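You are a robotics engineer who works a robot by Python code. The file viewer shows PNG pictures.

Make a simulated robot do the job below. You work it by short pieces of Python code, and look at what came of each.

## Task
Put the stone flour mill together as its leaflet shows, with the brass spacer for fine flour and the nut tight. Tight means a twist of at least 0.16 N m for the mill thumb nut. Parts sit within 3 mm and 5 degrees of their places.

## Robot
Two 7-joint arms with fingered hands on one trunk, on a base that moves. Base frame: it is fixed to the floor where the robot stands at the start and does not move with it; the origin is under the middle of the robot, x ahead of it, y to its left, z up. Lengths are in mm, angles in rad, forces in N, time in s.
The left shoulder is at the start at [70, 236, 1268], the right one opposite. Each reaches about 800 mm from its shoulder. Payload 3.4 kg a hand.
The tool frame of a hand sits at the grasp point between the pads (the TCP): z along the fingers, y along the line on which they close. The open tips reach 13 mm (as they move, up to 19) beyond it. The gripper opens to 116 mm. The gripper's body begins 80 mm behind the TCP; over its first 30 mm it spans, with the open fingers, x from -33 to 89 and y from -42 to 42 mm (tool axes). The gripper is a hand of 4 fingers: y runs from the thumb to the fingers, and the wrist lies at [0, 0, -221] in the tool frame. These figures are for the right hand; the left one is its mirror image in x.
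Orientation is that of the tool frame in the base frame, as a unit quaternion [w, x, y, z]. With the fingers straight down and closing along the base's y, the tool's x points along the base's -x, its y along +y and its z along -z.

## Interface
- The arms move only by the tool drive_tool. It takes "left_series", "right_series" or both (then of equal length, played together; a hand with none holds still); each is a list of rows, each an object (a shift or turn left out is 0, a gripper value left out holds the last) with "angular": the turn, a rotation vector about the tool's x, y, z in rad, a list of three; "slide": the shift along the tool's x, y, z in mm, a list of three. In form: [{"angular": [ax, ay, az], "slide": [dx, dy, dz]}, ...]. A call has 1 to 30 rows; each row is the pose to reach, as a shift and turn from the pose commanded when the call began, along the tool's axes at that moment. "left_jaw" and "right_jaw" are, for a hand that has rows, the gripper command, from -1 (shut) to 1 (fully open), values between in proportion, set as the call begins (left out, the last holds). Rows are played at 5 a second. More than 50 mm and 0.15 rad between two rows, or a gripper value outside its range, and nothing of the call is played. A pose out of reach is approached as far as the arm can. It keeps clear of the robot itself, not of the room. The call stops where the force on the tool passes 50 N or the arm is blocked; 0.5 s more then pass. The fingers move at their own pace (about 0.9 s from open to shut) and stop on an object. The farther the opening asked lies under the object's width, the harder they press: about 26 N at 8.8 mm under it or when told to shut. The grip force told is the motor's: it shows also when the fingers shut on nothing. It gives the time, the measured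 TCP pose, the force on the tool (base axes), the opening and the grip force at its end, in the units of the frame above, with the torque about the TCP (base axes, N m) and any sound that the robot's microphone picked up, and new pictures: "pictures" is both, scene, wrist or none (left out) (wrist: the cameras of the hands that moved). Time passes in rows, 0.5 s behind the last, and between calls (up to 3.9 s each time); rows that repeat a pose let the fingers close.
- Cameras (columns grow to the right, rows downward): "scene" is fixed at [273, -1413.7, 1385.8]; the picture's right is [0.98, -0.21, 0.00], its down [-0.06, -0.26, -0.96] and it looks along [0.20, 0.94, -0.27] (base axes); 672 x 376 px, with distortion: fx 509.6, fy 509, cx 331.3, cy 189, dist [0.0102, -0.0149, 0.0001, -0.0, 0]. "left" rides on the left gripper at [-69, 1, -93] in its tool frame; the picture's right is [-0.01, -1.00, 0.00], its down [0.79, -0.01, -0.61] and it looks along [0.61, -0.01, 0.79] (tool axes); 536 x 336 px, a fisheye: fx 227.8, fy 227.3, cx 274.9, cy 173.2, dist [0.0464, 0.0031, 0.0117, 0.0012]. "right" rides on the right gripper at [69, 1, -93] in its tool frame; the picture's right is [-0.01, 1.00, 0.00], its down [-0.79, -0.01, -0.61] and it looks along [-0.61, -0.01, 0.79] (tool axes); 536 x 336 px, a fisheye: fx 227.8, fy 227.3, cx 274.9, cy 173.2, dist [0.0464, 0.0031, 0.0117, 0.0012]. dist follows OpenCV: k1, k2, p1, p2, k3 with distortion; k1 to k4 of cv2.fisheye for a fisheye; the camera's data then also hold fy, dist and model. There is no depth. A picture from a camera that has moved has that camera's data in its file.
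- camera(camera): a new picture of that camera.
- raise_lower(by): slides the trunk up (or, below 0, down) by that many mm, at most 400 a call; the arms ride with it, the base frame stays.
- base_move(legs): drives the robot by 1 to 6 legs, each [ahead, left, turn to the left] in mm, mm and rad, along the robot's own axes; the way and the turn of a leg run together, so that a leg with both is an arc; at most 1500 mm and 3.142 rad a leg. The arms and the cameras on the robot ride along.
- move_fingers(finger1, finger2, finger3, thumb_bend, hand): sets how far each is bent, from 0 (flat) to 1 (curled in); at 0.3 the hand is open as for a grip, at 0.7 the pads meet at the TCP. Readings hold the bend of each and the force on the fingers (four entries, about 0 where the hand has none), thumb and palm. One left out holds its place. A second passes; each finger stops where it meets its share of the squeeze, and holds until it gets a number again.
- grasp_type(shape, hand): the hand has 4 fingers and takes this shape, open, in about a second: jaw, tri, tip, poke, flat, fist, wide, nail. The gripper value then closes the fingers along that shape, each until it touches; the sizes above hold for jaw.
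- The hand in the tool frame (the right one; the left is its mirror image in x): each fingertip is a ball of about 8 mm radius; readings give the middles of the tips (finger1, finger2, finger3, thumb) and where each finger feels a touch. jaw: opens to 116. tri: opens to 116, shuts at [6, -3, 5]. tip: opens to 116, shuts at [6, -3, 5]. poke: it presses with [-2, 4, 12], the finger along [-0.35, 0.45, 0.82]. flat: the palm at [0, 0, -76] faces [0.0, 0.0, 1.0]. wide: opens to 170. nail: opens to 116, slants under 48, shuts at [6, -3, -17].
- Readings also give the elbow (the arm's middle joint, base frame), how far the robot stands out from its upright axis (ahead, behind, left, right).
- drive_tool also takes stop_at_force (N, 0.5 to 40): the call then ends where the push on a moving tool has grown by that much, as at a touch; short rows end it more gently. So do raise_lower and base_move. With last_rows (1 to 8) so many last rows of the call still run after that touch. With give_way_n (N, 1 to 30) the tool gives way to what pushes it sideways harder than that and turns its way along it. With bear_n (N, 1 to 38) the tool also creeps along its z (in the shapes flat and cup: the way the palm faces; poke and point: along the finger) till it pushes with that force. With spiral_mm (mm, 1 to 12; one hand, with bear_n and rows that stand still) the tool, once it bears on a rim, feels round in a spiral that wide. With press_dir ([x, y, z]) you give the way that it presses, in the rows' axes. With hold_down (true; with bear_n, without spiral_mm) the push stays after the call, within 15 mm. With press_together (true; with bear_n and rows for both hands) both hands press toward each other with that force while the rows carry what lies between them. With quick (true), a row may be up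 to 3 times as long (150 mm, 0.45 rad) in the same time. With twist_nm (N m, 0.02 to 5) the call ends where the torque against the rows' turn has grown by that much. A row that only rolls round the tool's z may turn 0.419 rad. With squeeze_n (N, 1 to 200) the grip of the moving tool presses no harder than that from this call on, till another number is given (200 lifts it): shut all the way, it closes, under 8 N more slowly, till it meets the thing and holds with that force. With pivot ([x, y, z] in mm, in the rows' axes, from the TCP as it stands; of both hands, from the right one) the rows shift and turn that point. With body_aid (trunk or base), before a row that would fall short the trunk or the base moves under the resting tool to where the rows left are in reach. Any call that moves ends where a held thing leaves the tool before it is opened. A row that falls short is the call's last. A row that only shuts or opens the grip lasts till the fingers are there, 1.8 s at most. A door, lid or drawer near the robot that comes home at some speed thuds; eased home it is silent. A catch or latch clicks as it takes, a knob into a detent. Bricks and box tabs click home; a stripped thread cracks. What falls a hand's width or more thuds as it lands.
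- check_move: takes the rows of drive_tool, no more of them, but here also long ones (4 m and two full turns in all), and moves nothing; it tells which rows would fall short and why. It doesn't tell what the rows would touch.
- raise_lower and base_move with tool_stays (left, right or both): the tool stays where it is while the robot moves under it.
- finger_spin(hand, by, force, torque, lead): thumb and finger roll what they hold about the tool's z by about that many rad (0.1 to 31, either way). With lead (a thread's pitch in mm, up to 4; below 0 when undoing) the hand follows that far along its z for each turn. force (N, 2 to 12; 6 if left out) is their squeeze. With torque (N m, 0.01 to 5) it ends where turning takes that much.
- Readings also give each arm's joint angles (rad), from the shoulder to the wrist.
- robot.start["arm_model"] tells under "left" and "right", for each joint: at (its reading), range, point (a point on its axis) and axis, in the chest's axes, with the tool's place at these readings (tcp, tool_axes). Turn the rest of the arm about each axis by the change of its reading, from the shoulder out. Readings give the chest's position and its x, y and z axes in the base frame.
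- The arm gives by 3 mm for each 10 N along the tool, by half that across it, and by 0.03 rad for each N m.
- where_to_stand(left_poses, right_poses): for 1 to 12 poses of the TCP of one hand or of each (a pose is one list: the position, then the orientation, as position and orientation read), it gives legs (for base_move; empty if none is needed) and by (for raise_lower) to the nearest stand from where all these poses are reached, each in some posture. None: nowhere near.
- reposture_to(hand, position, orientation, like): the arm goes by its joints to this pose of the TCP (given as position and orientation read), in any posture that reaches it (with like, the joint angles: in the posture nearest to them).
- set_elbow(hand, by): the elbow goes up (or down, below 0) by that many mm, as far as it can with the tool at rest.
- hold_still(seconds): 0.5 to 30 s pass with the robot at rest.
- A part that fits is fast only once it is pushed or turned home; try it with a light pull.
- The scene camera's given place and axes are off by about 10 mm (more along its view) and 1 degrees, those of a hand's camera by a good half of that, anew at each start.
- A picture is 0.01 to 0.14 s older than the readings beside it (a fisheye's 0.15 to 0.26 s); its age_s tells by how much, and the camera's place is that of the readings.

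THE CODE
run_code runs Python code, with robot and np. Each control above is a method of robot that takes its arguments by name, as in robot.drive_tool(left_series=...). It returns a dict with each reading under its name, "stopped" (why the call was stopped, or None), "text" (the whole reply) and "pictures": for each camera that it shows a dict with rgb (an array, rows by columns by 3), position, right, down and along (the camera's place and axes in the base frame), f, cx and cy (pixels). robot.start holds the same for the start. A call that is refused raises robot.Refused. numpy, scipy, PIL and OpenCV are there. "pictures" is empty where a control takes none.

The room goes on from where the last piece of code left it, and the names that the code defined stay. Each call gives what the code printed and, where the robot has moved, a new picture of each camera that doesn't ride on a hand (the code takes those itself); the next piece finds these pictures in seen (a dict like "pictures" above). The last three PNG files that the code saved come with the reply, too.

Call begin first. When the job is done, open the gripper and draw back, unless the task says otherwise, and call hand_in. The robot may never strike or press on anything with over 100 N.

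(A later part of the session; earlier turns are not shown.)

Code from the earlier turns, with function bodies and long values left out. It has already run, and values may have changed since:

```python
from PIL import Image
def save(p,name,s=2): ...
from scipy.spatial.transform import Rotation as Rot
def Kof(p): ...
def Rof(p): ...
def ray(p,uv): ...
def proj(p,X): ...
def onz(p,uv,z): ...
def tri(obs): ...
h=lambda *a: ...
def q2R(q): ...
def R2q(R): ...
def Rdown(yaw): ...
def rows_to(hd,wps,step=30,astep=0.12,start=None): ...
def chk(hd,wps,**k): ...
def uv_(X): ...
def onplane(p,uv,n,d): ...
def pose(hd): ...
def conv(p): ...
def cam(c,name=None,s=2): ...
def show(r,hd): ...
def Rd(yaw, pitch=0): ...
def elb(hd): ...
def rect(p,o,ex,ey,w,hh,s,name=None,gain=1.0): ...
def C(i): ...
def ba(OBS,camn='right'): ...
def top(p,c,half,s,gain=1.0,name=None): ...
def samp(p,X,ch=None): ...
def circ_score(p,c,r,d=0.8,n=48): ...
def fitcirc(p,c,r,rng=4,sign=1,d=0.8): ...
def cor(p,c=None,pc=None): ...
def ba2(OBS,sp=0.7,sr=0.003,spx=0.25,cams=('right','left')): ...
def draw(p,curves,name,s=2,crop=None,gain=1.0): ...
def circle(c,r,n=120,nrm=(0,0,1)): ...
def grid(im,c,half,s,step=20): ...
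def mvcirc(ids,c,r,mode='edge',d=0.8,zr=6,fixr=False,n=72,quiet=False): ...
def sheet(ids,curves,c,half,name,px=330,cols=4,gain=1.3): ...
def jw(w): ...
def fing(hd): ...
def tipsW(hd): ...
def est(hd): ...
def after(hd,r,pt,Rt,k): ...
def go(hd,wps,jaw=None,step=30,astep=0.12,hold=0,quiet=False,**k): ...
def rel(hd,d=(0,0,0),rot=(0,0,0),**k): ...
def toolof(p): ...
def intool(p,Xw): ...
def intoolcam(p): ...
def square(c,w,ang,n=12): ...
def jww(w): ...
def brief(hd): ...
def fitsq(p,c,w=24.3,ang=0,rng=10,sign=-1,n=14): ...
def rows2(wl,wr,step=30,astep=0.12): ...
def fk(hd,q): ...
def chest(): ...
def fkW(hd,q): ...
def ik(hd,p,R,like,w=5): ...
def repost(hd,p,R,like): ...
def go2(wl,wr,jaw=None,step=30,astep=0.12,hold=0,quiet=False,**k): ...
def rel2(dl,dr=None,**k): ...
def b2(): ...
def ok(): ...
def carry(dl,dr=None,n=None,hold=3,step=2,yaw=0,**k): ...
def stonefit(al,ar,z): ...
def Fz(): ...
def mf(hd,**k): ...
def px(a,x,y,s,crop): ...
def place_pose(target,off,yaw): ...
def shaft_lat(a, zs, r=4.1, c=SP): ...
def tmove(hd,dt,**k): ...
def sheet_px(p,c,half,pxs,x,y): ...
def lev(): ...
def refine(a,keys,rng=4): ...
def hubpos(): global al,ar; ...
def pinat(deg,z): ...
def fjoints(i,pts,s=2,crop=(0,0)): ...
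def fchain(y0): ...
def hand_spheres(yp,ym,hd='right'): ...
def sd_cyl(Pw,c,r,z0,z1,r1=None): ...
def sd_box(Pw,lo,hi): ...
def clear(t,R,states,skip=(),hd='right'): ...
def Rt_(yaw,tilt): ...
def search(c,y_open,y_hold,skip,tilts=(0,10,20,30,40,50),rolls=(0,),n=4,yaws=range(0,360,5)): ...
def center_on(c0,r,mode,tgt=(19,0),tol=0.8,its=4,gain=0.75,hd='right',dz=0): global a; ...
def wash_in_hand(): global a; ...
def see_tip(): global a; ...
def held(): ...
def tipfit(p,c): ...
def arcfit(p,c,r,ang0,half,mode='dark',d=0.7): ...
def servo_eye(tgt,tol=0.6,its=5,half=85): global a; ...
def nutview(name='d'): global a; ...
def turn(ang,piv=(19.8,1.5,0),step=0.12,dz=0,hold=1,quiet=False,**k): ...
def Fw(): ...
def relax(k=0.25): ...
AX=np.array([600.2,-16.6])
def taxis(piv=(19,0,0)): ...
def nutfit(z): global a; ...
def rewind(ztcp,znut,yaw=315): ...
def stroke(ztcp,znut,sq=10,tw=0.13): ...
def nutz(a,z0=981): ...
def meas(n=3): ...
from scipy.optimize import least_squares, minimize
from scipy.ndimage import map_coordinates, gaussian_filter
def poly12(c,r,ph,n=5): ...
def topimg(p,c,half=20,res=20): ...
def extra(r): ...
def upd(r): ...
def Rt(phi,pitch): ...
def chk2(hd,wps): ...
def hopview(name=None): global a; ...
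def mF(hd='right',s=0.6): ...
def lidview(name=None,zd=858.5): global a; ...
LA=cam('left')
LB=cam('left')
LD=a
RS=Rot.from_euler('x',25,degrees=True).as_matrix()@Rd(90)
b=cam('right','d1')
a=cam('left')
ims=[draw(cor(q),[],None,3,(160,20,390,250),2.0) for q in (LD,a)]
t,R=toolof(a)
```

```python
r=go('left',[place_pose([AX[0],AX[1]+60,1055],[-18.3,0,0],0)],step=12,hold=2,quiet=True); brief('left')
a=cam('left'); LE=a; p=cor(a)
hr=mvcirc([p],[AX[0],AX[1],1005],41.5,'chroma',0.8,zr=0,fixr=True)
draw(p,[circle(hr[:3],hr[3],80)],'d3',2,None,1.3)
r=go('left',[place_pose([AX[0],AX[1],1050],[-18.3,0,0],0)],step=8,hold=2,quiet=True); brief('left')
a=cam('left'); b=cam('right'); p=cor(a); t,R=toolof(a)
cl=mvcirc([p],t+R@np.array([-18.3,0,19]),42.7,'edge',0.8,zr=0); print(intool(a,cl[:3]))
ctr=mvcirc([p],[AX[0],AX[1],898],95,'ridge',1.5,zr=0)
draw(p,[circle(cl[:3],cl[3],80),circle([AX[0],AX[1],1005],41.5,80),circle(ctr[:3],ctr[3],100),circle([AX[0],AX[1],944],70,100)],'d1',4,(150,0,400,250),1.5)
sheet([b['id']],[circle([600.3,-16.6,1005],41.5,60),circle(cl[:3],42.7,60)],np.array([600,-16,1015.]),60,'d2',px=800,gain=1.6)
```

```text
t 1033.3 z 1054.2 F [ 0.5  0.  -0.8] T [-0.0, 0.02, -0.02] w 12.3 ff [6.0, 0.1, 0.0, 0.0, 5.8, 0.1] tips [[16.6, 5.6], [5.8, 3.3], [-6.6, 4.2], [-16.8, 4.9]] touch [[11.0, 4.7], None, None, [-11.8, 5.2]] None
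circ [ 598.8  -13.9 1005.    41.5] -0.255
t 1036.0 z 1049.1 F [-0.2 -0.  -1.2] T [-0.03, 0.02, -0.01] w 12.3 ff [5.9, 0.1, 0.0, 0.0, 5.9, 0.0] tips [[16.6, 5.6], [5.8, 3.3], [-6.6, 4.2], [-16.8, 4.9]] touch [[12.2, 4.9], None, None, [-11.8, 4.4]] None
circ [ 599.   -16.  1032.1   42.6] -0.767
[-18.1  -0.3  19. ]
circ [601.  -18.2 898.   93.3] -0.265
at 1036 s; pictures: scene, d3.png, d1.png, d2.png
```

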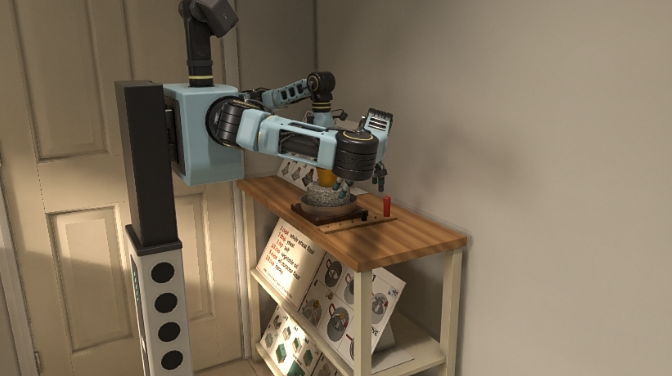

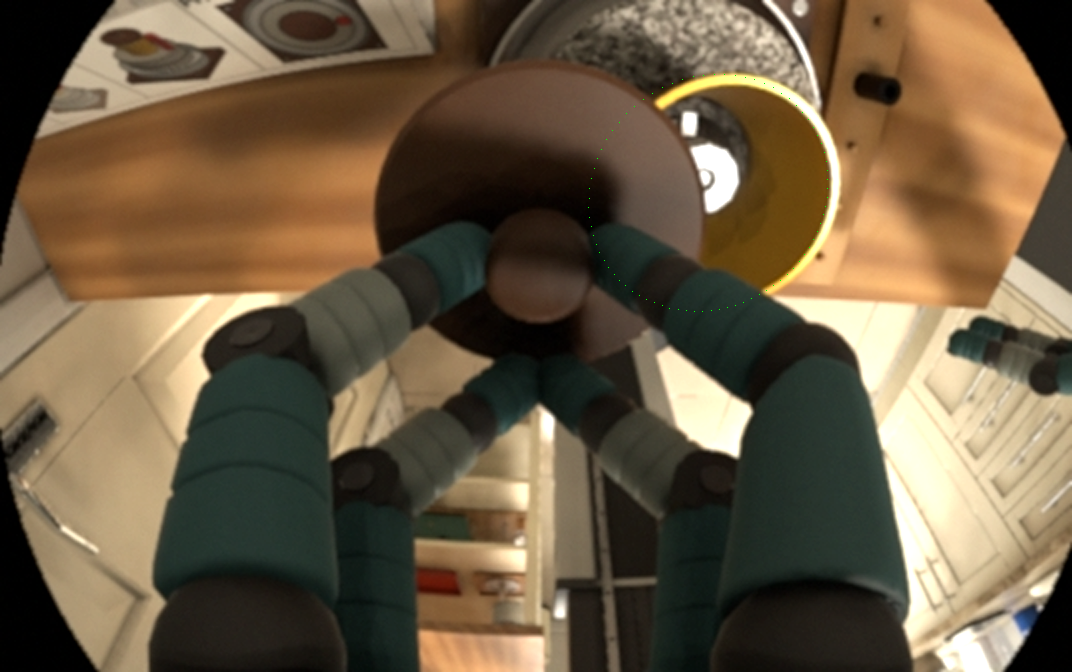

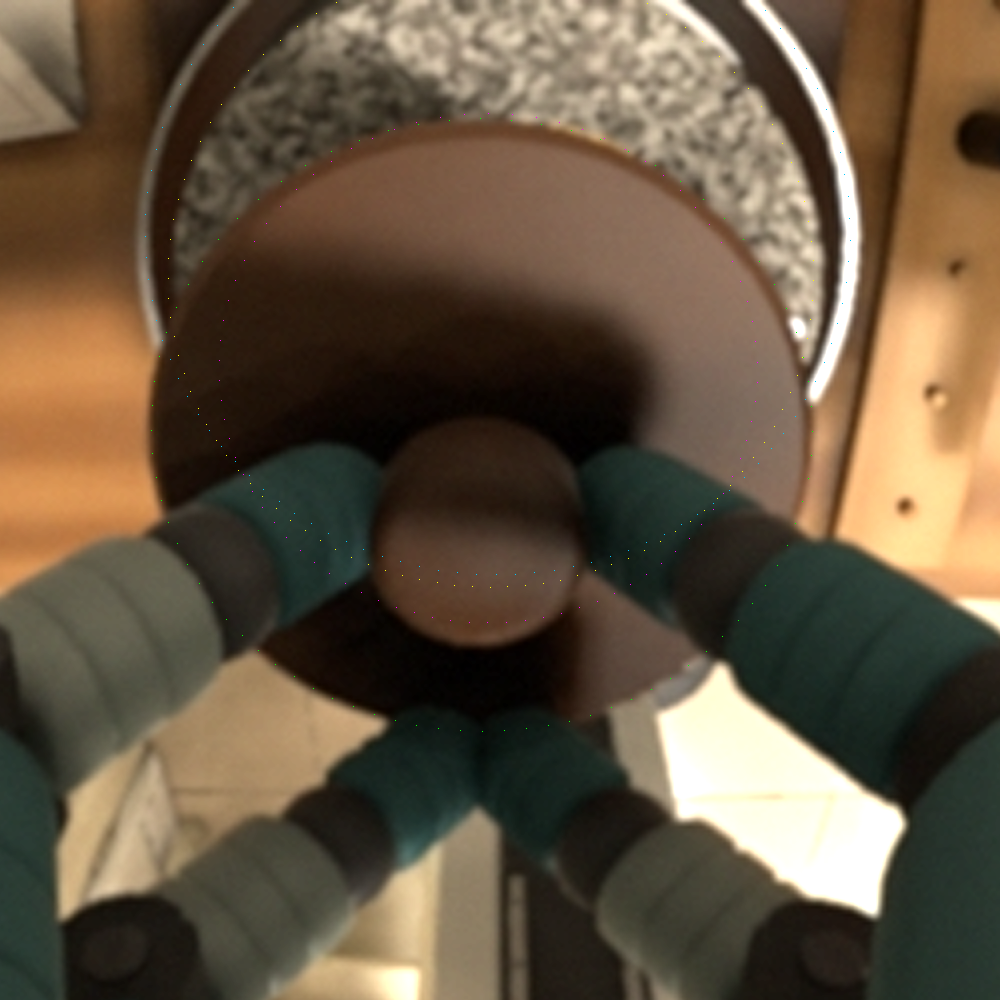

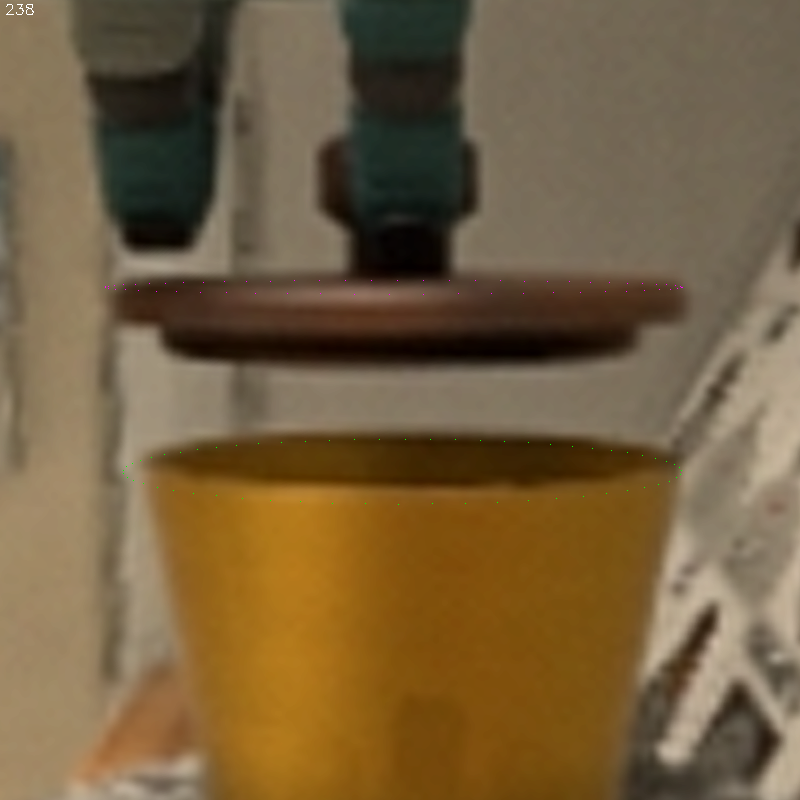

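```python
def lidcheck():
    global a,b
    a=cam('left'); b=cam('right'); p=cor(a); t,R=toolof(a)
    cl=mvcirc([p],t+R@np.array([-18.3,0,19]),42.7,'edge',0.8,zr=0,quiet=True)
    ctr=mvcirc([p],[AX[0],AX[1],898],93.5,'ridge',1.5,zr=0,quiet=True)
    print('lid',cl,intool(a,cl[:3]),'tray',ctr)
    draw(p,[circle(cl[:3],cl[3],80),circle([cl[0],cl[1],944],70,140),circle(ctr[:3],ctr[3],100)],'d1',4,(150,0,400,190),1.5)
    sheet([b['id']],[],np.array([600,-16,1010.]),50,'d2',px=1000,gain=1.6)
    return cl,ctr
p=cor(LE); print('tray in LE',mvcirc([p],[AX[0],AX[1],898],93.5,'ridge',1.5,zr=0),'hopper',mvcirc([p],[AX[0],AX[1],1005.5],41,'edge',0.6,zr=0))
r=rel('left',(1.6,-1.6,-11),step=4,hold=2,quiet=True,stop_at_force=3); brief('left')
cl,ctr=lidcheck()
```

```text
circ [595.4 -18.3 898.   96.3] -0.198
circ [ 600.   -18.1 1005.5   37.7] -0.741
tray in LE [595.4 -18.3 898.   96.3] hopper [ 600.   -18.1 1005.5   37.7]
t 1037.2 z 1037.8 F [-0.   0.6  0.1] T [-0.01, 0.01, -0.01] w 12.3 ff [5.9, 0.1, 0.0, 0.0, 5.8, 0.0] tips [[16.6, 5.6], [5.8, 3.3], [-6.6, 4.2], [-16.8, 4.9]] touch [[12.0, 5.3], None, None, [-11.7, 5.6]] None
lid [ 600.7  -18.4 1020.8   42.6] [-18.2  -0.2  19. ] tray [599.5 -17.9 898.   93.3]
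at 1037 s; pictures: scene, d1.png, d2.png
```

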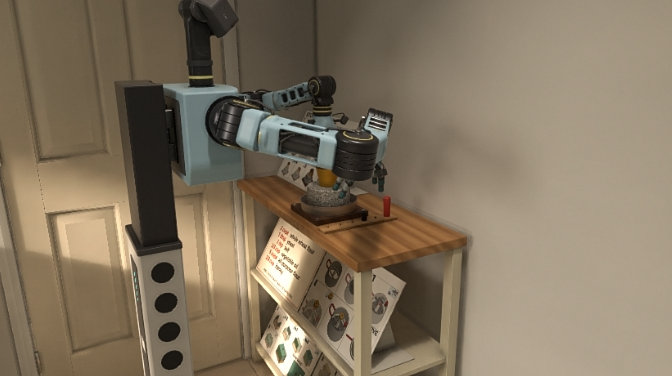

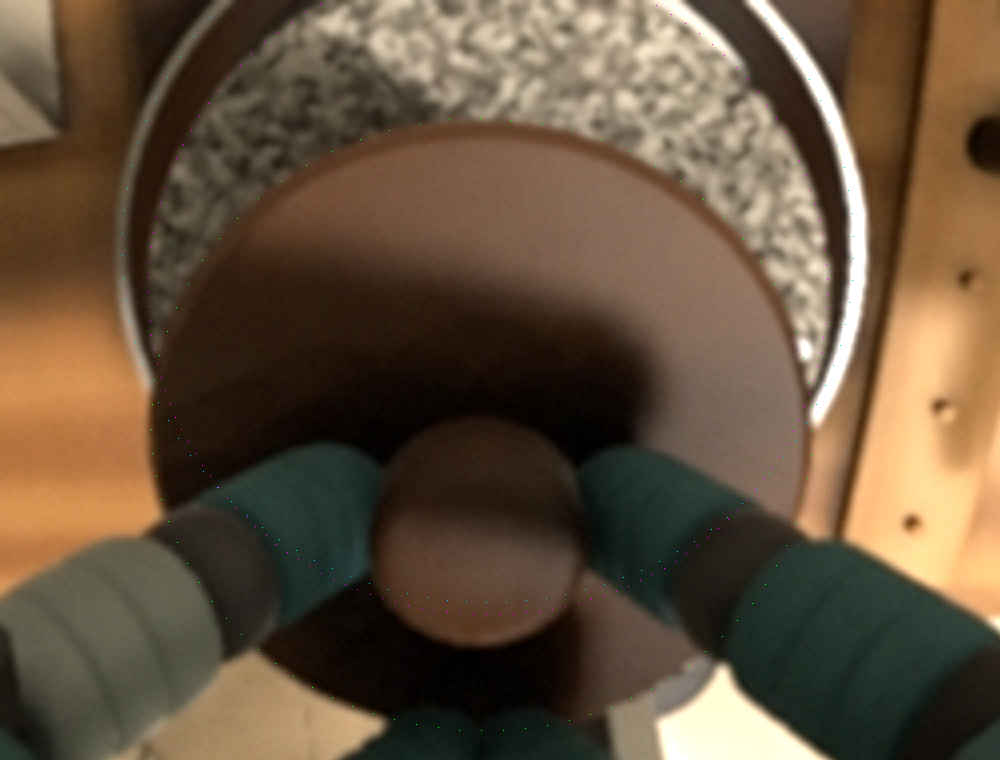

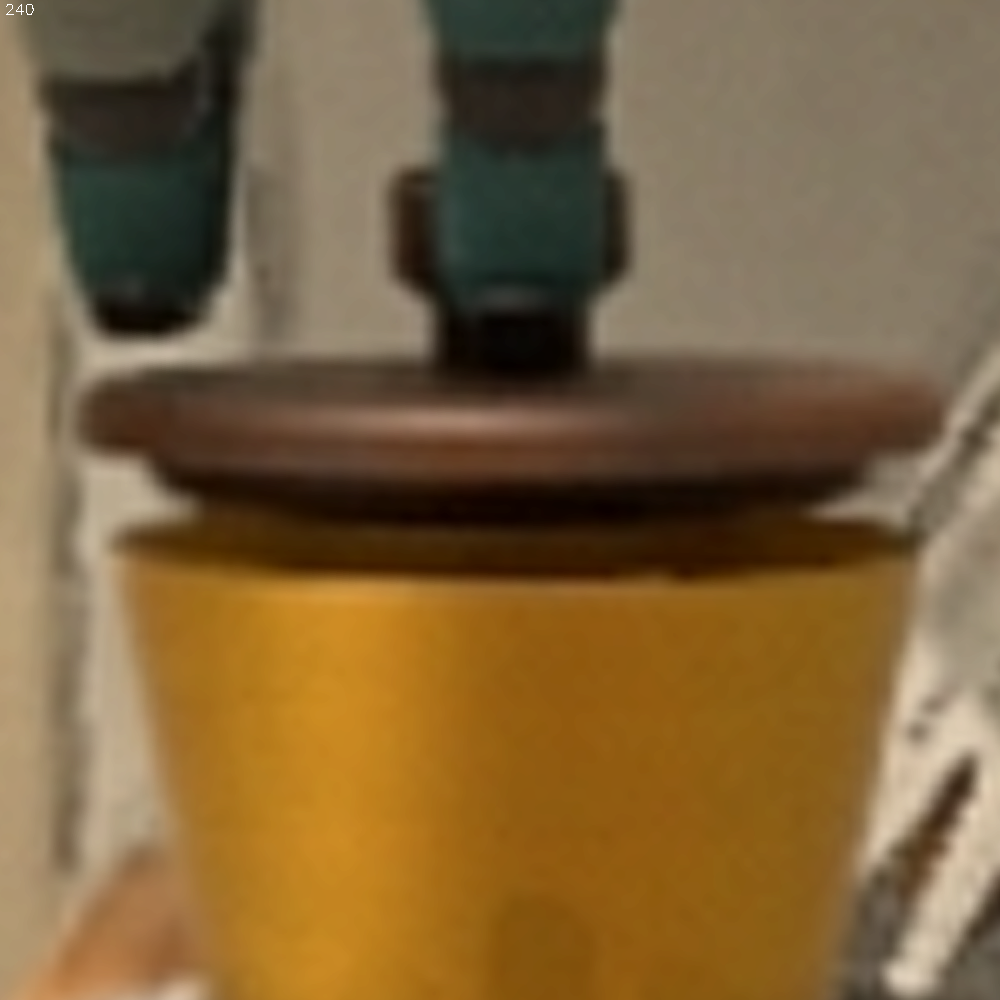

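```python
r=rel('left',(0.2,0.5,-7),step=1.4,hold=1,quiet=True,stop_at_force=3); print(pose('left')[0],mF('left'))
for k in range(8):
    r=rel('left',(0,0,-1.0),hold=1,quiet=True); f=mF('left'); print(k,pose('left')[0].round(1),f)
    if f[2]>1.5: break
cl,ctr=lidcheck(); brief('left')
```

```text
[ 585.   -15.6 1031.8] [ 0.3 -0.4  0.1]
0 [ 584.1  -16.  1030.3] [ 0.1 -0.6 -0.1]
1 [ 585.2  -16.1 1030.4] [ 0.   0.1 -0.7]
2 [ 584.2  -15.9 1028.7] [ 0.5 -0.6  1.9]
lid [ 601.8  -18.2 1011.    42.7] [-18.1  -0.3  19. ] tray [599.1 -18.9 898.   94.1]
t 1043.0 z 1028.7 F [ 1.  -1.   3.1] T [-0.0, -0.01, -0.03] w 12.3 ff [5.7, 0.1, 0.0, 0.0, 6.6, 0.0] tips [[16.6, 5.6], [5.8, 3.3], [-6.6, 4.2], [-16.8, 4.9]] touch [[11.8, 6.0], None, None, [-12.3, 4.5]] None
at 1043 s; pictures: scene, d1.png, d2.png
```

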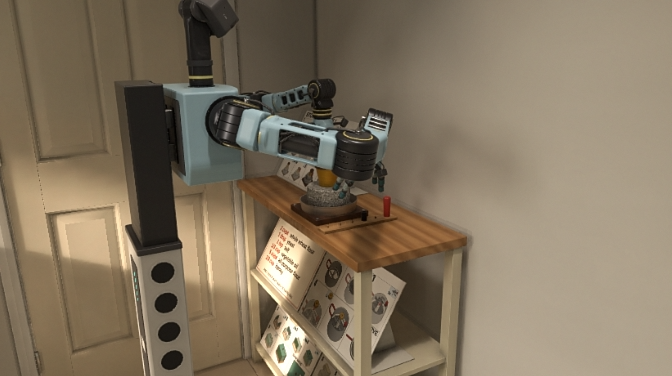

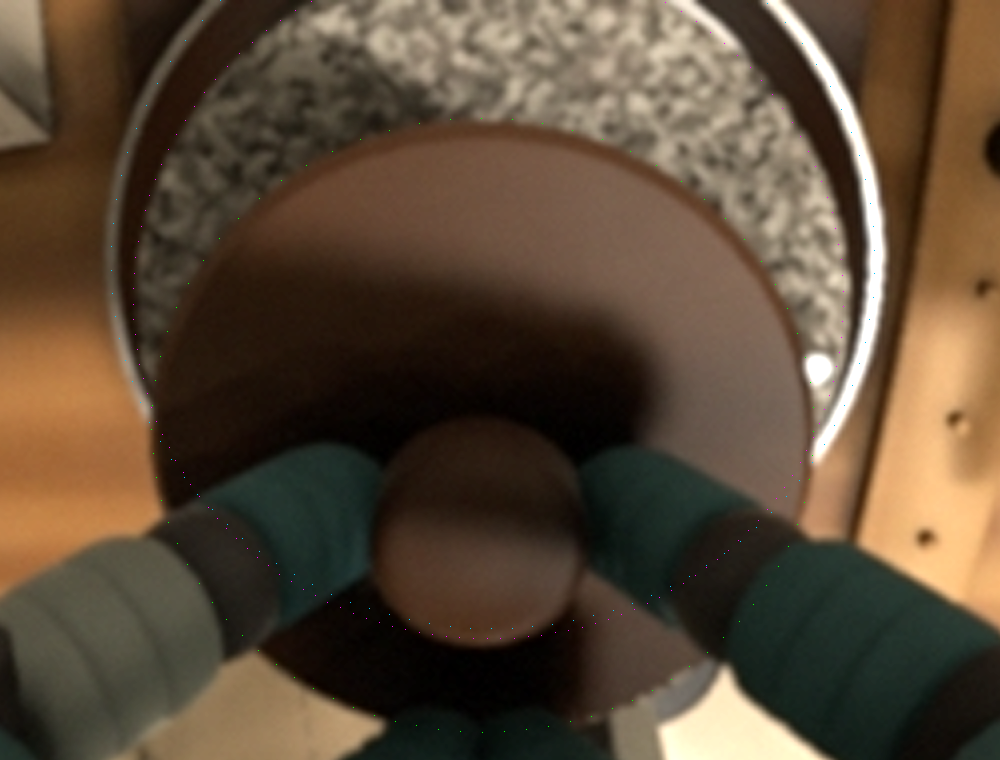

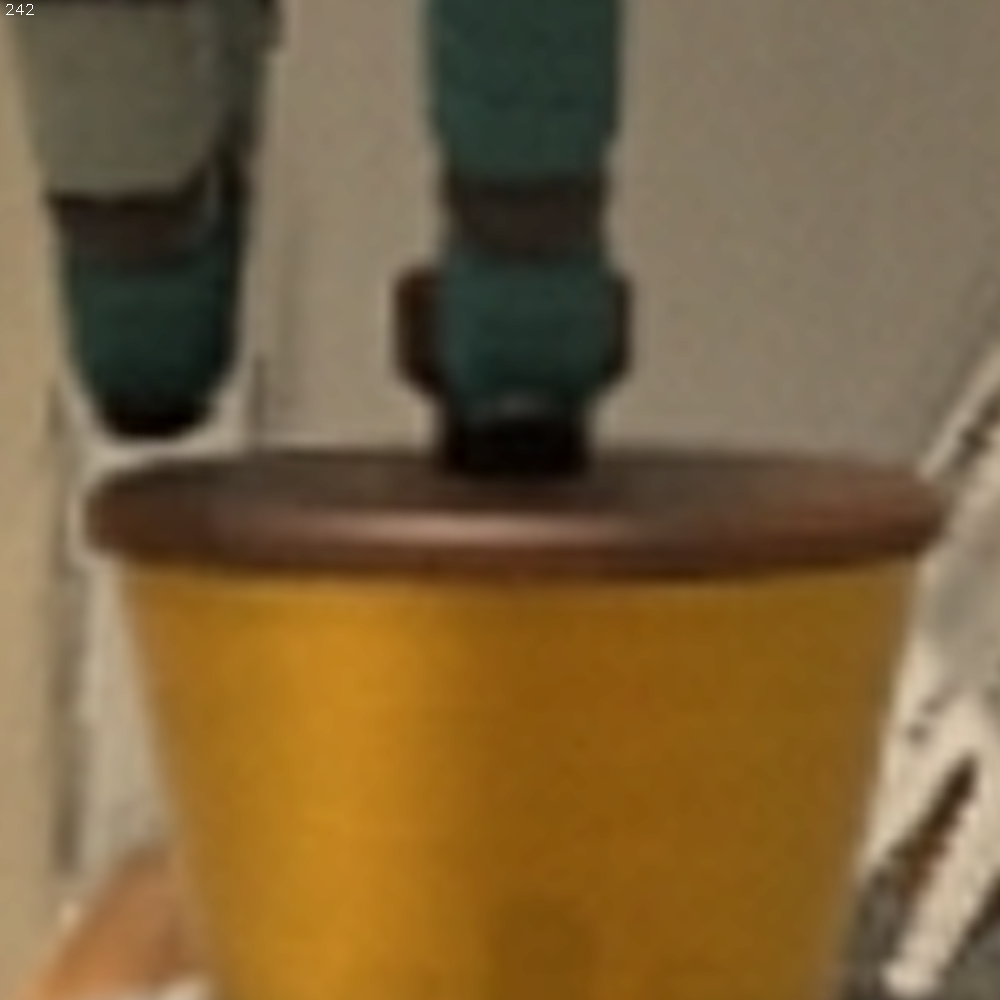

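```python
r=rel('left',(0,0,0.6),hold=1,quiet=True)
r=rel('left',(0,0,0),jaw=jw(48),hold=5,quiet=True); brief('left')
r=rel('left',(0,0,40),step=8,hold=1,quiet=True)
a=cam('left'); b=cam('right'); LF=a
sheet([b['id']],[],np.array([600,-16,985.]),75,'d2',px=700,gain=1.6)
draw(cor(a),[circle([AX[0],AX[1],1010.5],42.7,80)],'d1',2)
r=go('left',[(np.array([560,200,1075.]),Rd(0))],step=20,jaw=1,quiet=True)
# handle measurement
idsH=[204,225,234,12,52,58]
HP=np.array([733,-164.])
sheet(idsH,[circle([733,-164,916],12,30),circle([733,-164,859.5],9,30)],np.array([733,-164,890.]),45,'d3',px=420,cols=3,gain=1.5)
```

```text
t 1045.7 z 1029.7 F [-0.  -0.4  0.5] T [-0.01, -0.04, 0.01] w 47.7 ff [0.1, 0.1, 0.1, 0.0, 0.0, 0.0] tips [[31.7, 5.2], [32.2, 5.1], [-32.5, 5.3], [-33.0, 5.4]] touch [] None
at 1051 s; pictures: scene, d2.png, d1.png, d3.png
```

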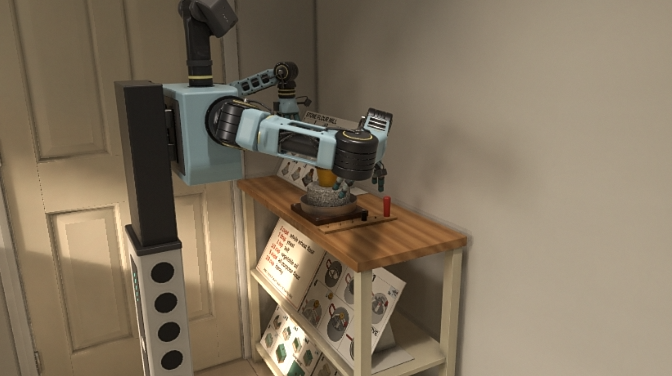

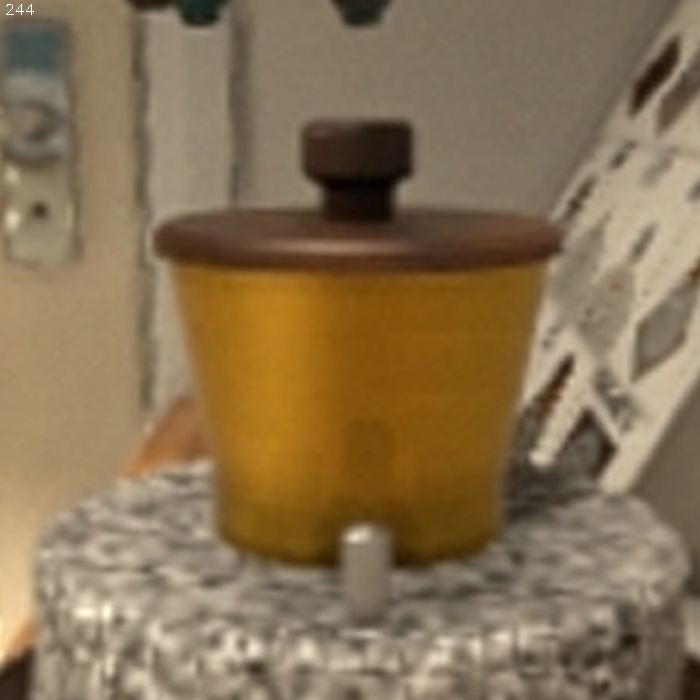

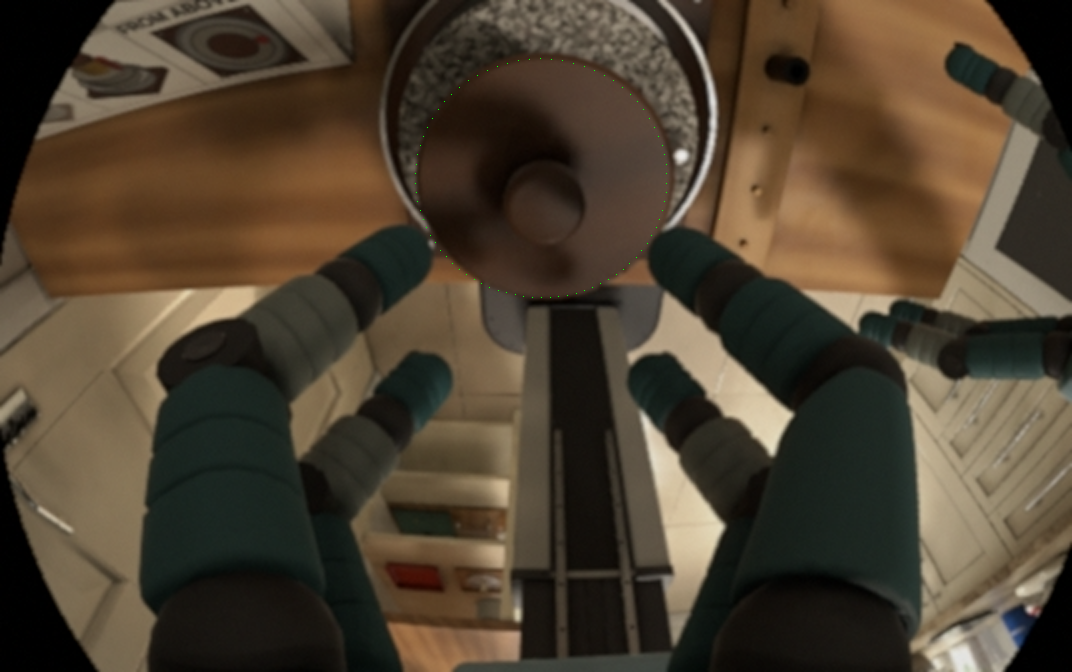

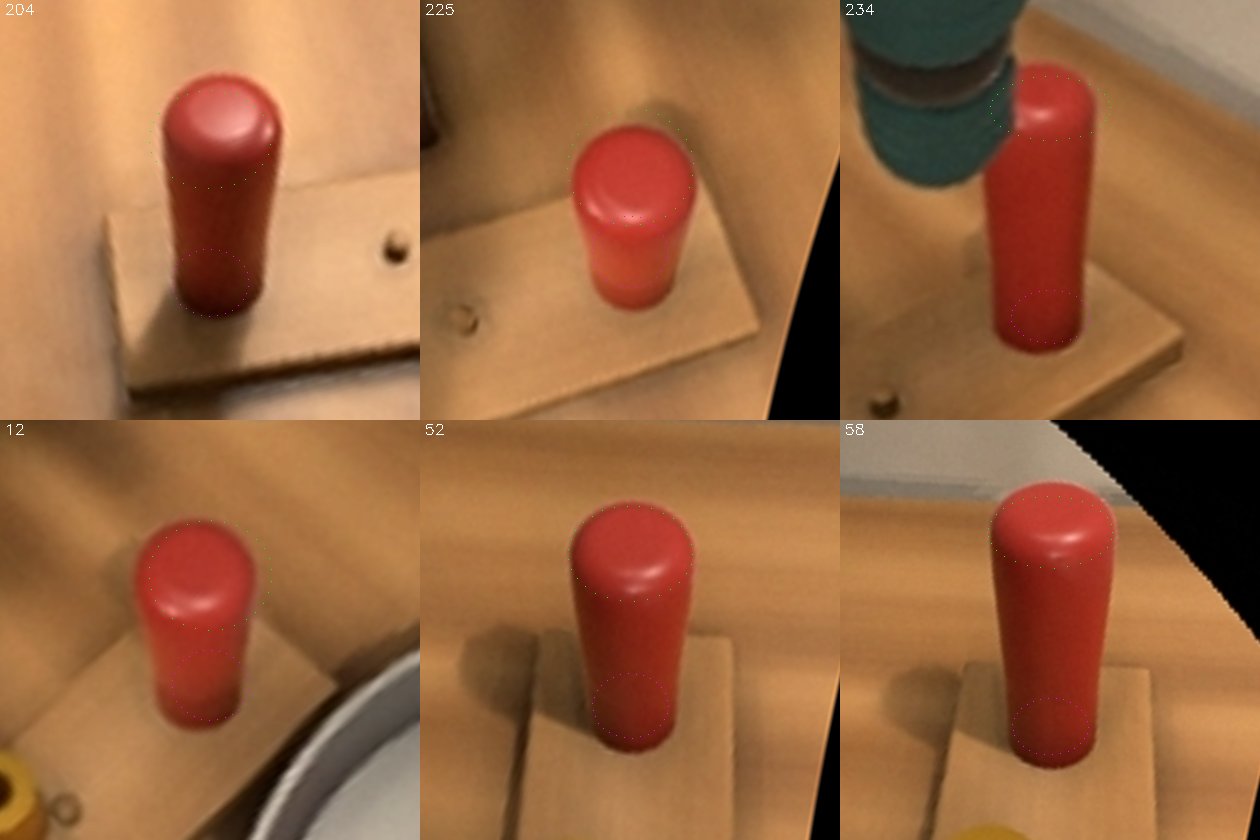

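```python
RG=Rot.from_euler('x',45,degrees=True).as_matrix()@Rd(90)
OFF=np.array([19,0,4.5])
def gp(c,R=RG): return (np.array(c,float)-R@OFF,R)
print(gp([730,-164.5,911])[0])
print(chk2('right',[gp([660,-200,990]),gp([730,-164.5,960]),gp([730,-164.5,911]),gp([730,-164.5,1000]),gp([600,-110,1030]),gp([600,-74,1025]),gp([600,-74,997])]))
r=go('right',[gp([660,-200,985]),gp([730,-175,955])],step=15,hold=2,jaw=jw(56)); print(elb('right'))
a=cam('right','d1'); G1=a['id']
```

```text
[ 730.  -154.2  927.6]
every row is in reach
right t 1053.8 stop: None pos [ 731.3 -164.5  972.4] z [-0.002, 0.705, -0.709] yaw 90.0 F [ 0.  -0.3 -0.1] T [0.01, 0.01, -0.02] w 55.6 ff 0.2 J [1.2, 0.57, -1.17, 1.13, -1.22, 1.25, 0.38]
   > right joints allow a turn about the tool's z of: [3.142, -3.316]
[ 447.1 -441.9 1131.7]
pic 245 right [ 729.8 -280.   989.3]
at 1054 s; pictures: scene, d1.png
```

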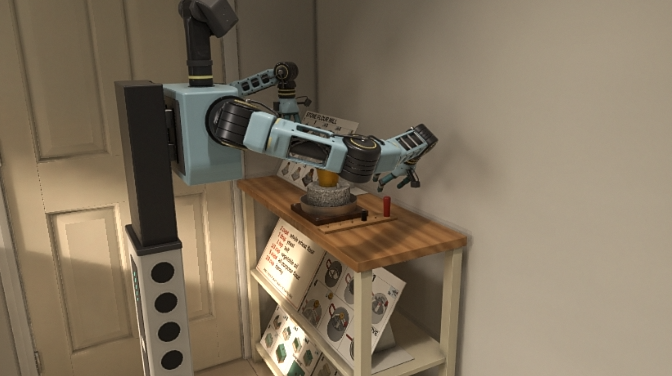

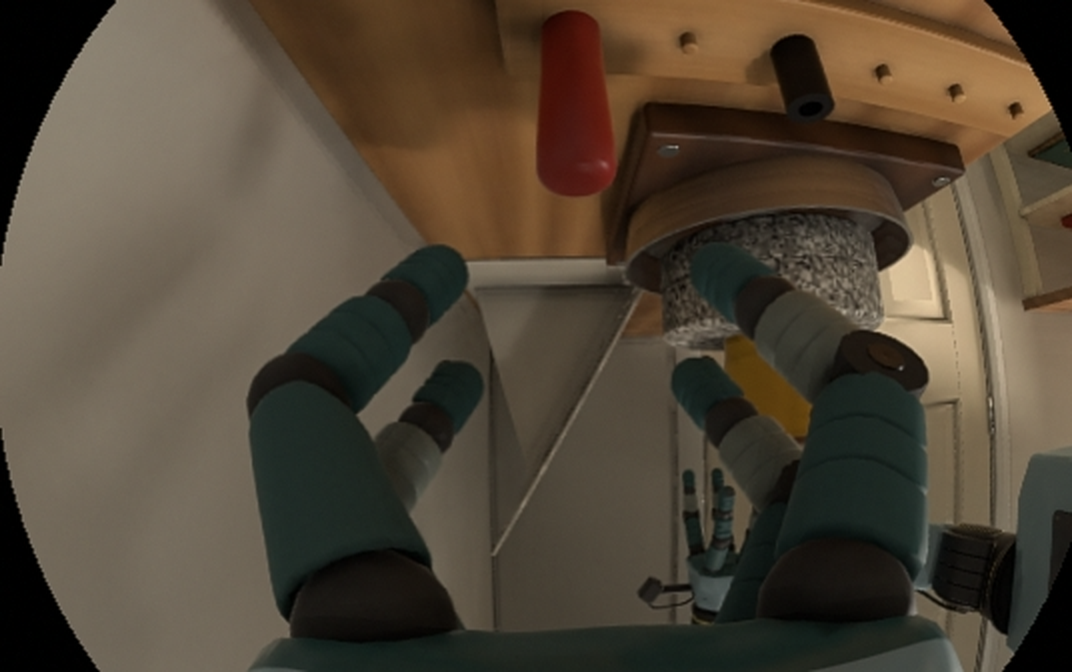

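```python
def redmask(p):
    im=p['rgb'].astype(float); return (im[...,0]-im[...,1])/(im[...,0]+im[...,1]+8)
def hsil(p,foot,ax,L=60,r0=10,r1=11.8,n=10,lo=0.1,hi=0.85):
    # silhouette side points and outward normals
    s=np.linspace(lo,hi,n); Cn=foot+np.outer(s*L,ax); rr=r0+(r1-r0)*s
    d=Cn-p['position']; dp=d-np.outer(d@ax,ax); D=np.linalg.norm(dp,axis=1)[:,None]; dp/=D; e=np.cross(ax,dp)
    k=rr[:,None]/D
    N=np.r_[e*np.sqrt(1-k**2)-dp*k,-e*np.sqrt(1-k**2)-dp*k]
    return np.r_[Cn,Cn]+N*np.r_[rr,rr][:,None],N
def ring(c,ax,r,n=24):
    e1=np.cross(ax,[1,0,0.]); e1/=np.linalg.norm(e1); e2=np.cross(ax,e1); th=np.linspace(0,2*np.pi,n,endpoint=False)
    N=np.outer(np.cos(th),e1)+np.outer(np.sin(th),e2); return c+N*r,N
def sampm(p,M,P):
    uv=proj(p,P).reshape(-1,2); return map_coordinates(M,[uv[:,1],uv[:,0]],order=1,mode='nearest')
def hscore(p,M,foot,ax,L,r0,r1,d,lo=0.1,hi=0.85,ends=(1,1)):
    P,N=hsil(p,foot,ax,L,r0,r1,12,lo,hi); s=np.sum(np.clip(sampm(p,M,P-N*d)-sampm(p,M,P+N*d),0,0.3))
    if ends[0]:
        Q,N=ring(foot+ax*0.5,ax,r0-0.3); v=p['position']-foot; v-=ax*(v@ax); v/=np.linalg.norm(v)
        th=np.linspace(-1,1,7); w=np.cross(ax,v); N=np.outer(np.cos(th),v)+np.outer(np.sin(th),w); Q=foot+N*r0
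        O=N*0.6-ax*0.8; s+=1.5*np.sum(np.clip(sampm(p,M,Q-O*d)-sampm(p,M,Q+O*d),0,0.3))
    if ends[1]:
        top=foot+ax*L; v=top-p['position']; v-=ax*(v@ax); v/=np.linalg.norm(v); w=np.cross(ax,v)
        th=np.linspace(-.6,.6,5); N=np.outer(np.cos(th),v)+np.outer(np.sin(th),w); Q=top+N*(r1-2.5)-ax*0.5
        O=N*0.5+ax*0.86; s+=np.sum(np.clip(sampm(p,M,Q-O*d)-sampm(p,M,Q+O*d),0,0.3))
    return s
def nm(f,x,steps):
    for dd,st in steps:
        x=minimize(lambda y:-f(y,dd),x,method='Nelder-Mead',options=dict(initial_simplex=np.vstack([x,x+np.diag(st)]),xatol=.03,fatol=1e-4,maxfev=500)).x
    return x
Z=np.array([0,0,1.])
for i in [G1,234,52,58,12,225]:
    p=C(i); M=redmask(p)
    x=nm(lambda y,d:hscore(p,M,np.array([y[0],y[1],859.5]),Z,y[2],y[3],y[4],d),np.array([730,-164.5,61,10,11.8]),[(2,[2,2,2,.5,.5]),(0.7,[.7,.7,1,.3,.3])])
    print(i,x)
    if i==G1: xg=x
p=C(G1); ft=np.array([xg[0],xg[1],859.5])
draw(p,[hsil(p,ft,Z,xg[2],xg[3],xg[4],30,0,1)[0],ring(ft,Z,xg[3])[0],ring(ft+Z*xg[2],Z,xg[4]-2.5)[0]],'d1',8,(240,0,340,110),1.8)
```

```text
245 [ 729.5 -163.4   64.2    9.2   11.9]
234 [ 729.2 -164.2   62.9    9.4   11.5]
52 [ 729.8 -164.6   64.4    9.5   11.8]
58 [ 729.9 -164.6   63.9    9.8   11.9]
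12 [ 729.3 -163.7   66.2    9.1   11.5]
225 [ 732.  -168.7   66.2    9.8   11.7]
at 1054 s; pictures: d1.png
```

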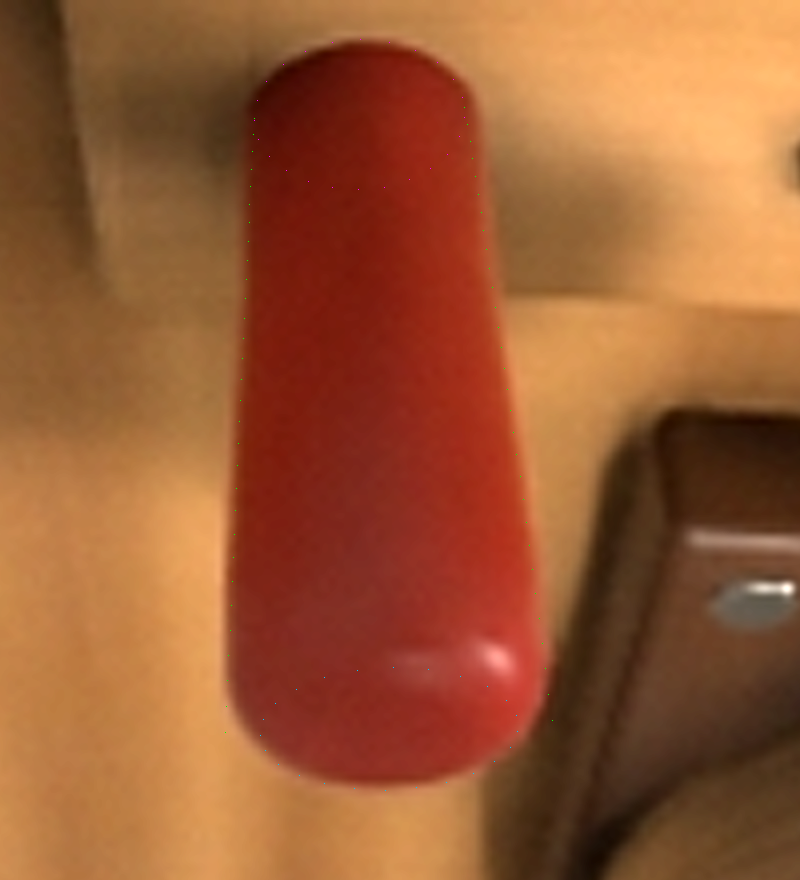

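```python
def hview(name=None):
    global a
    a=cam('right'); p=cor(a); M=redmask(p)
    x=nm(lambda y,d:hscore(p,M,np.array([y[0],y[1],y[2]]),Z,64,9.35,11.85,d),np.array([729.6,-164.2,859.5]),[(2,[2,2,2]),(0.7,[.7,.7,.7])])
    x2=nm(lambda y,d:hscore(p,M,np.array([y[0],y[1],859.5]),Z,64,9.35,11.85,d),np.array([729.6,-164.2]),[(2,[2,2]),(0.7,[.7,.7])])
    t,R=toolof(a); g=t+R@OFF
    print('foot',x,x2,'pinch',g)
    if name: draw(p,[hsil(p,x,Z,64,9.35,11.85,30,0,1)[0],ring(x,Z,9.35)[0],ring(x+Z*64,Z,9.4)[0],g[None]],name,4,(190,0,400,220),1.8)
    return x,x2,g
r=go('right',[gp([729.6,-164.2,938])],step=8,hold=2,quiet=True)
x,x2,g=hview()
r=rel('right',np.r_[(x2-g[:2])*0.7,914.5-g[2]],step=6,hold=2,quiet=True,stop_at_force=4)
for it in range(4):
    x,x2,g=hview('d1'); e=np.r_[(x2+x[:2])/2-g[:2],0]
    if np.linalg.norm(e)<0.8: break
    rel('right',e*0.6,hold=2,quiet=True)
brief('right')
```

```text
foot [ 729.6 -165.   858.3] [ 729.6 -166. ] pinch [ 729.4 -165.6  937.4]
foot [ 729.3 -164.1  859.3] [ 729.3 -164.4] pinch [ 730.7 -165.2  914.8]
foot [ 729.6 -164.   860.1] [ 729.6 -163.2] pinch [ 730.6 -165.3  914.8]
foot [ 728.4 -163.7  859.8] [ 728.4 -163.4] pinch [ 728.4 -163.6  914.8]
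t 1057.7 z 930.8 F [0.3 0.  0. ] T [-0.0, 0.02, 0.0] w 55.6 ff [0.1, 0.0, 0.1, 0.0, 0.2, 0.0] tips [[36.2, 4.4], [36.8, 4.6], [-36.0, 3.8], [-35.8, 4.2]] touch [] None
at 1058 s; pictures: scene, d1.png
```

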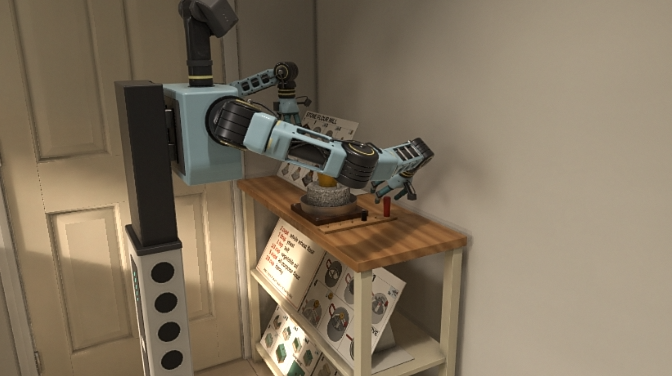

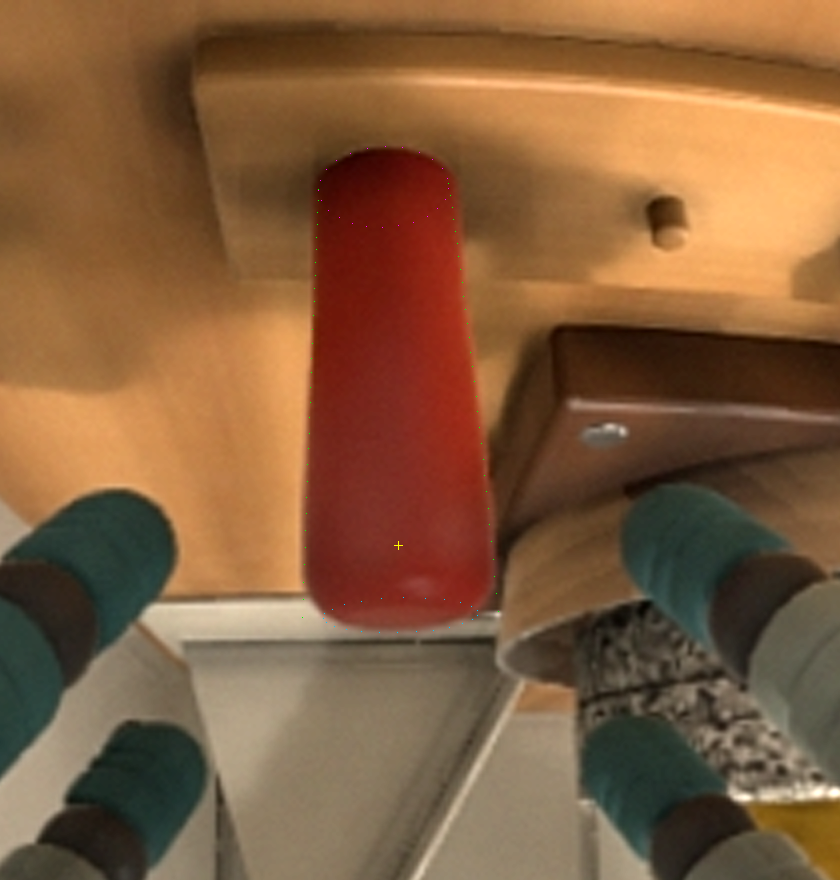

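```python
GA=a
r=rel('right',(0,0,0),jaw=-1,squeeze_n=7,hold=12,quiet=True); brief('right'); fing('right')
GB=cam('right')
r=rel('right',(0,0,6),step=1.5,hold=1,quiet=True,stop_at_force=4); brief('right')
r=rel('right',(0,0,16),step=3,hold=2,quiet=True,stop_at_force=4); brief('right')
a=cam('right'); GC=a
ims=[draw(cor(q),[],None,2.5,(190,0,400,220),1.8) for q in (GA,GB,GC)]
Image.fromarray(np.hstack(ims)).save('d1.png')
```

```text
t 1061.7 z 930.7 F [-1.3 -0.  -0.2] T [-0.02, -0.01, 0.03] w 12.0 ff [6.3, 0.1, 0.0, 0.1, 6.2, 0.0] tips [[17.1, 4.5], [3.8, 4.6], [-7.1, 4.2], [-16.6, 3.8]] touch [[10.7, 4.9], None, None, [-11.8, 5.1]] None
bend [0.64, 0.72, 0.7, 0.63] ff [6.3, 0.1, 0.0, 0.1, 6.2, 0.0] tips [[18.3, 17.1, 4.5], [-19.0, 3.8, 4.6], [-18.9, -7.1, 4.2], [18.6, -16.6, 3.8]] {'right_touch': [[19.0, 10.7, 4.9], None, None, [18.5, -11.8, 5.1]]}
t 1063.0 z 936.8 F [ 0.8 -0.5  0.8] T [0.01, -0.01, 0.03] w 12.0 ff [6.4, 0.0, 0.1, 0.1, 6.3, 0.1] tips [[17.1, 4.5], [3.8, 4.6], [-7.1, 4.2], [-16.6, 3.8]] touch [[11.0, 5.4], None, None, [-11.8, 4.6]] None
t 1064.7 z 954.0 F [-0.8  1.   0. ] T [-0.02, -0.04, -0.01] w 12.0 ff [6.4, 0.0, 0.0, 0.0, 6.2, 0.0] tips [[17.1, 4.5], [3.8, 4.6], [-7.1, 4.2], [-16.6, 3.8]] touch [[11.9, 5.0], None, None, [-11.9, 5.6]] None
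at 1065 s; pictures: scene, d1.png
```

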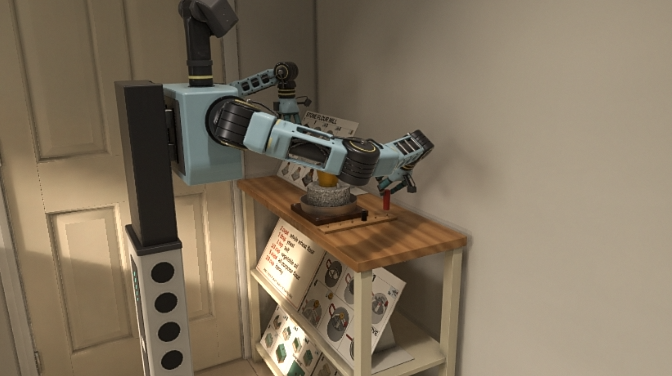

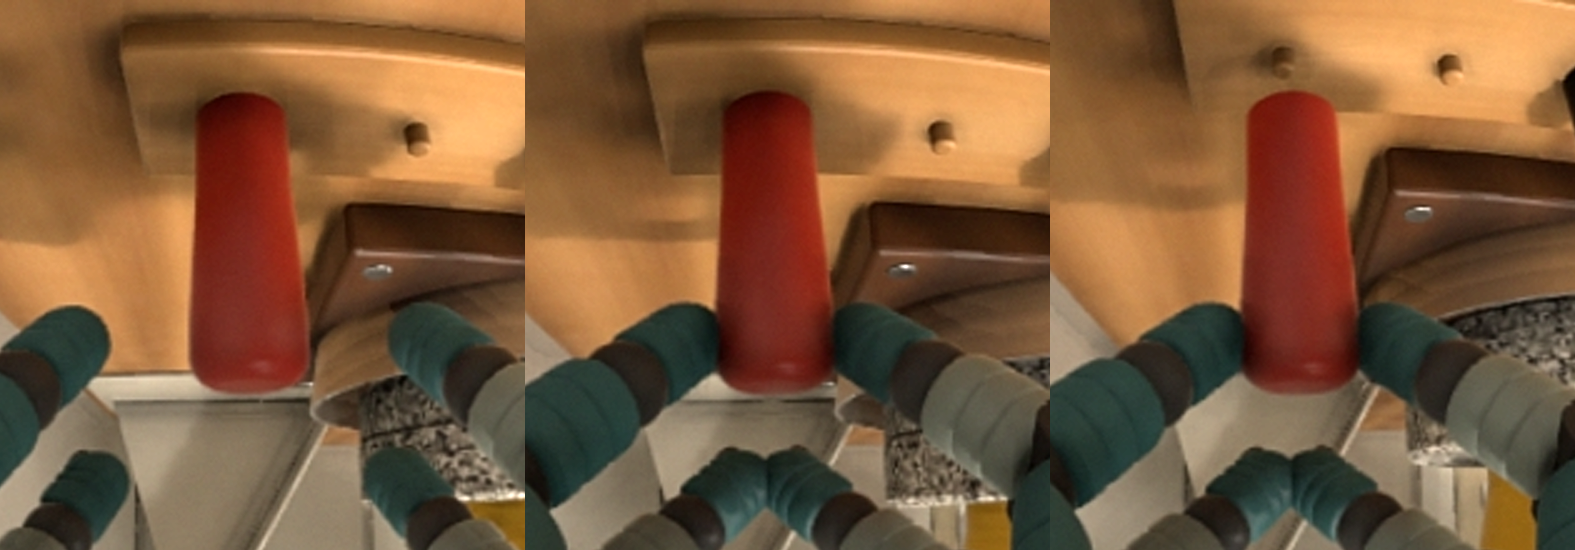

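```python
r=go('right',[gp([725,-170,1000]),gp([602,-130,1030]),gp([601,-95,1030])],step=12,hold=1,quiet=True); brief('right'); print(elb('right'))
def Rl(phi,pitch): return Rot.from_euler('z',phi,degrees=True).as_matrix()@Rd(180,pitch)
for phi,pitch,dist in [(-30,25,210),(-25,35,210),(-35,35,220),(-20,25,200)]:
    R=Rl(phi,pitch); camp=np.array([600-dist*np.cos(np.radians(phi)),-74-dist*np.sin(np.radians(phi)),1020.]); t=camp-R@np.array([-69,1,-93.])
    print(phi,pitch,camp,t,chk2('left',[(np.array([500,170,1075.]),Rd(80)),(t+[0,60,60],R),(t,R)]))
```

```text
t 1069.4 z 1046.3 F [-0.5 -0.9 -0.6] T [-0.0, -0.01, 0.01] w 12.0 ff [6.3, 0.0, 0.0, 0.1, 6.3, 0.0] tips [[17.1, 4.5], [3.8, 4.6], [-7.1, 4.2], [-16.6, 3.8]] touch [[10.8, 5.2], None, None, [-12.0, 5.2]] None
[ 421.6 -487.1 1147.1]
-30 25 [ 418.1   31.  1020. ] [506.8 -19.1 964.9] left hand would fall short: row 2, 3 (row 2: joint 4 at its end (1 is at the shoulder); short by 35.0 mm and 0.332 rad; another posture of the arm reaches the last pose; with body_aid the robot looks for a place from which the row
-25 35 [ 409.7   14.7 1020. ] [509.7 -30.8 983.4] left hand would fall short: row 2, 3 (row 2: joint 4 at its end (1 is at the shoulder); short by 66.0 mm and 0.663 rad; the last pose is in reach with the trunk moved by 50.0 mm; with body_aid the robot looks for a place from whic
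-35 35 [ 419.8   52.2 1020. ] [510.4 -10.  983.4] left hand would fall short: row 2, 3 (row 2: joint 4 at its end (1 is at the shoulder); short by 46.0 mm and 0.489 rad; the last pose is in reach with the trunk moved by 100.0 mm; with body_aid the robot looks for a place from whi
-20 25 [ 412.1   -5.6 1020. ] [508.1 -39.5 964.9] left hand would fall short: row 2 (row 2: joint 4 at its end (1 is at the shoulder); short by 36.0 mm and 0.349 rad; another posture of the arm reaches the last pose; with body_aid the robot looks for a place from which the rows a
at 1069 s; pictures: scene
```

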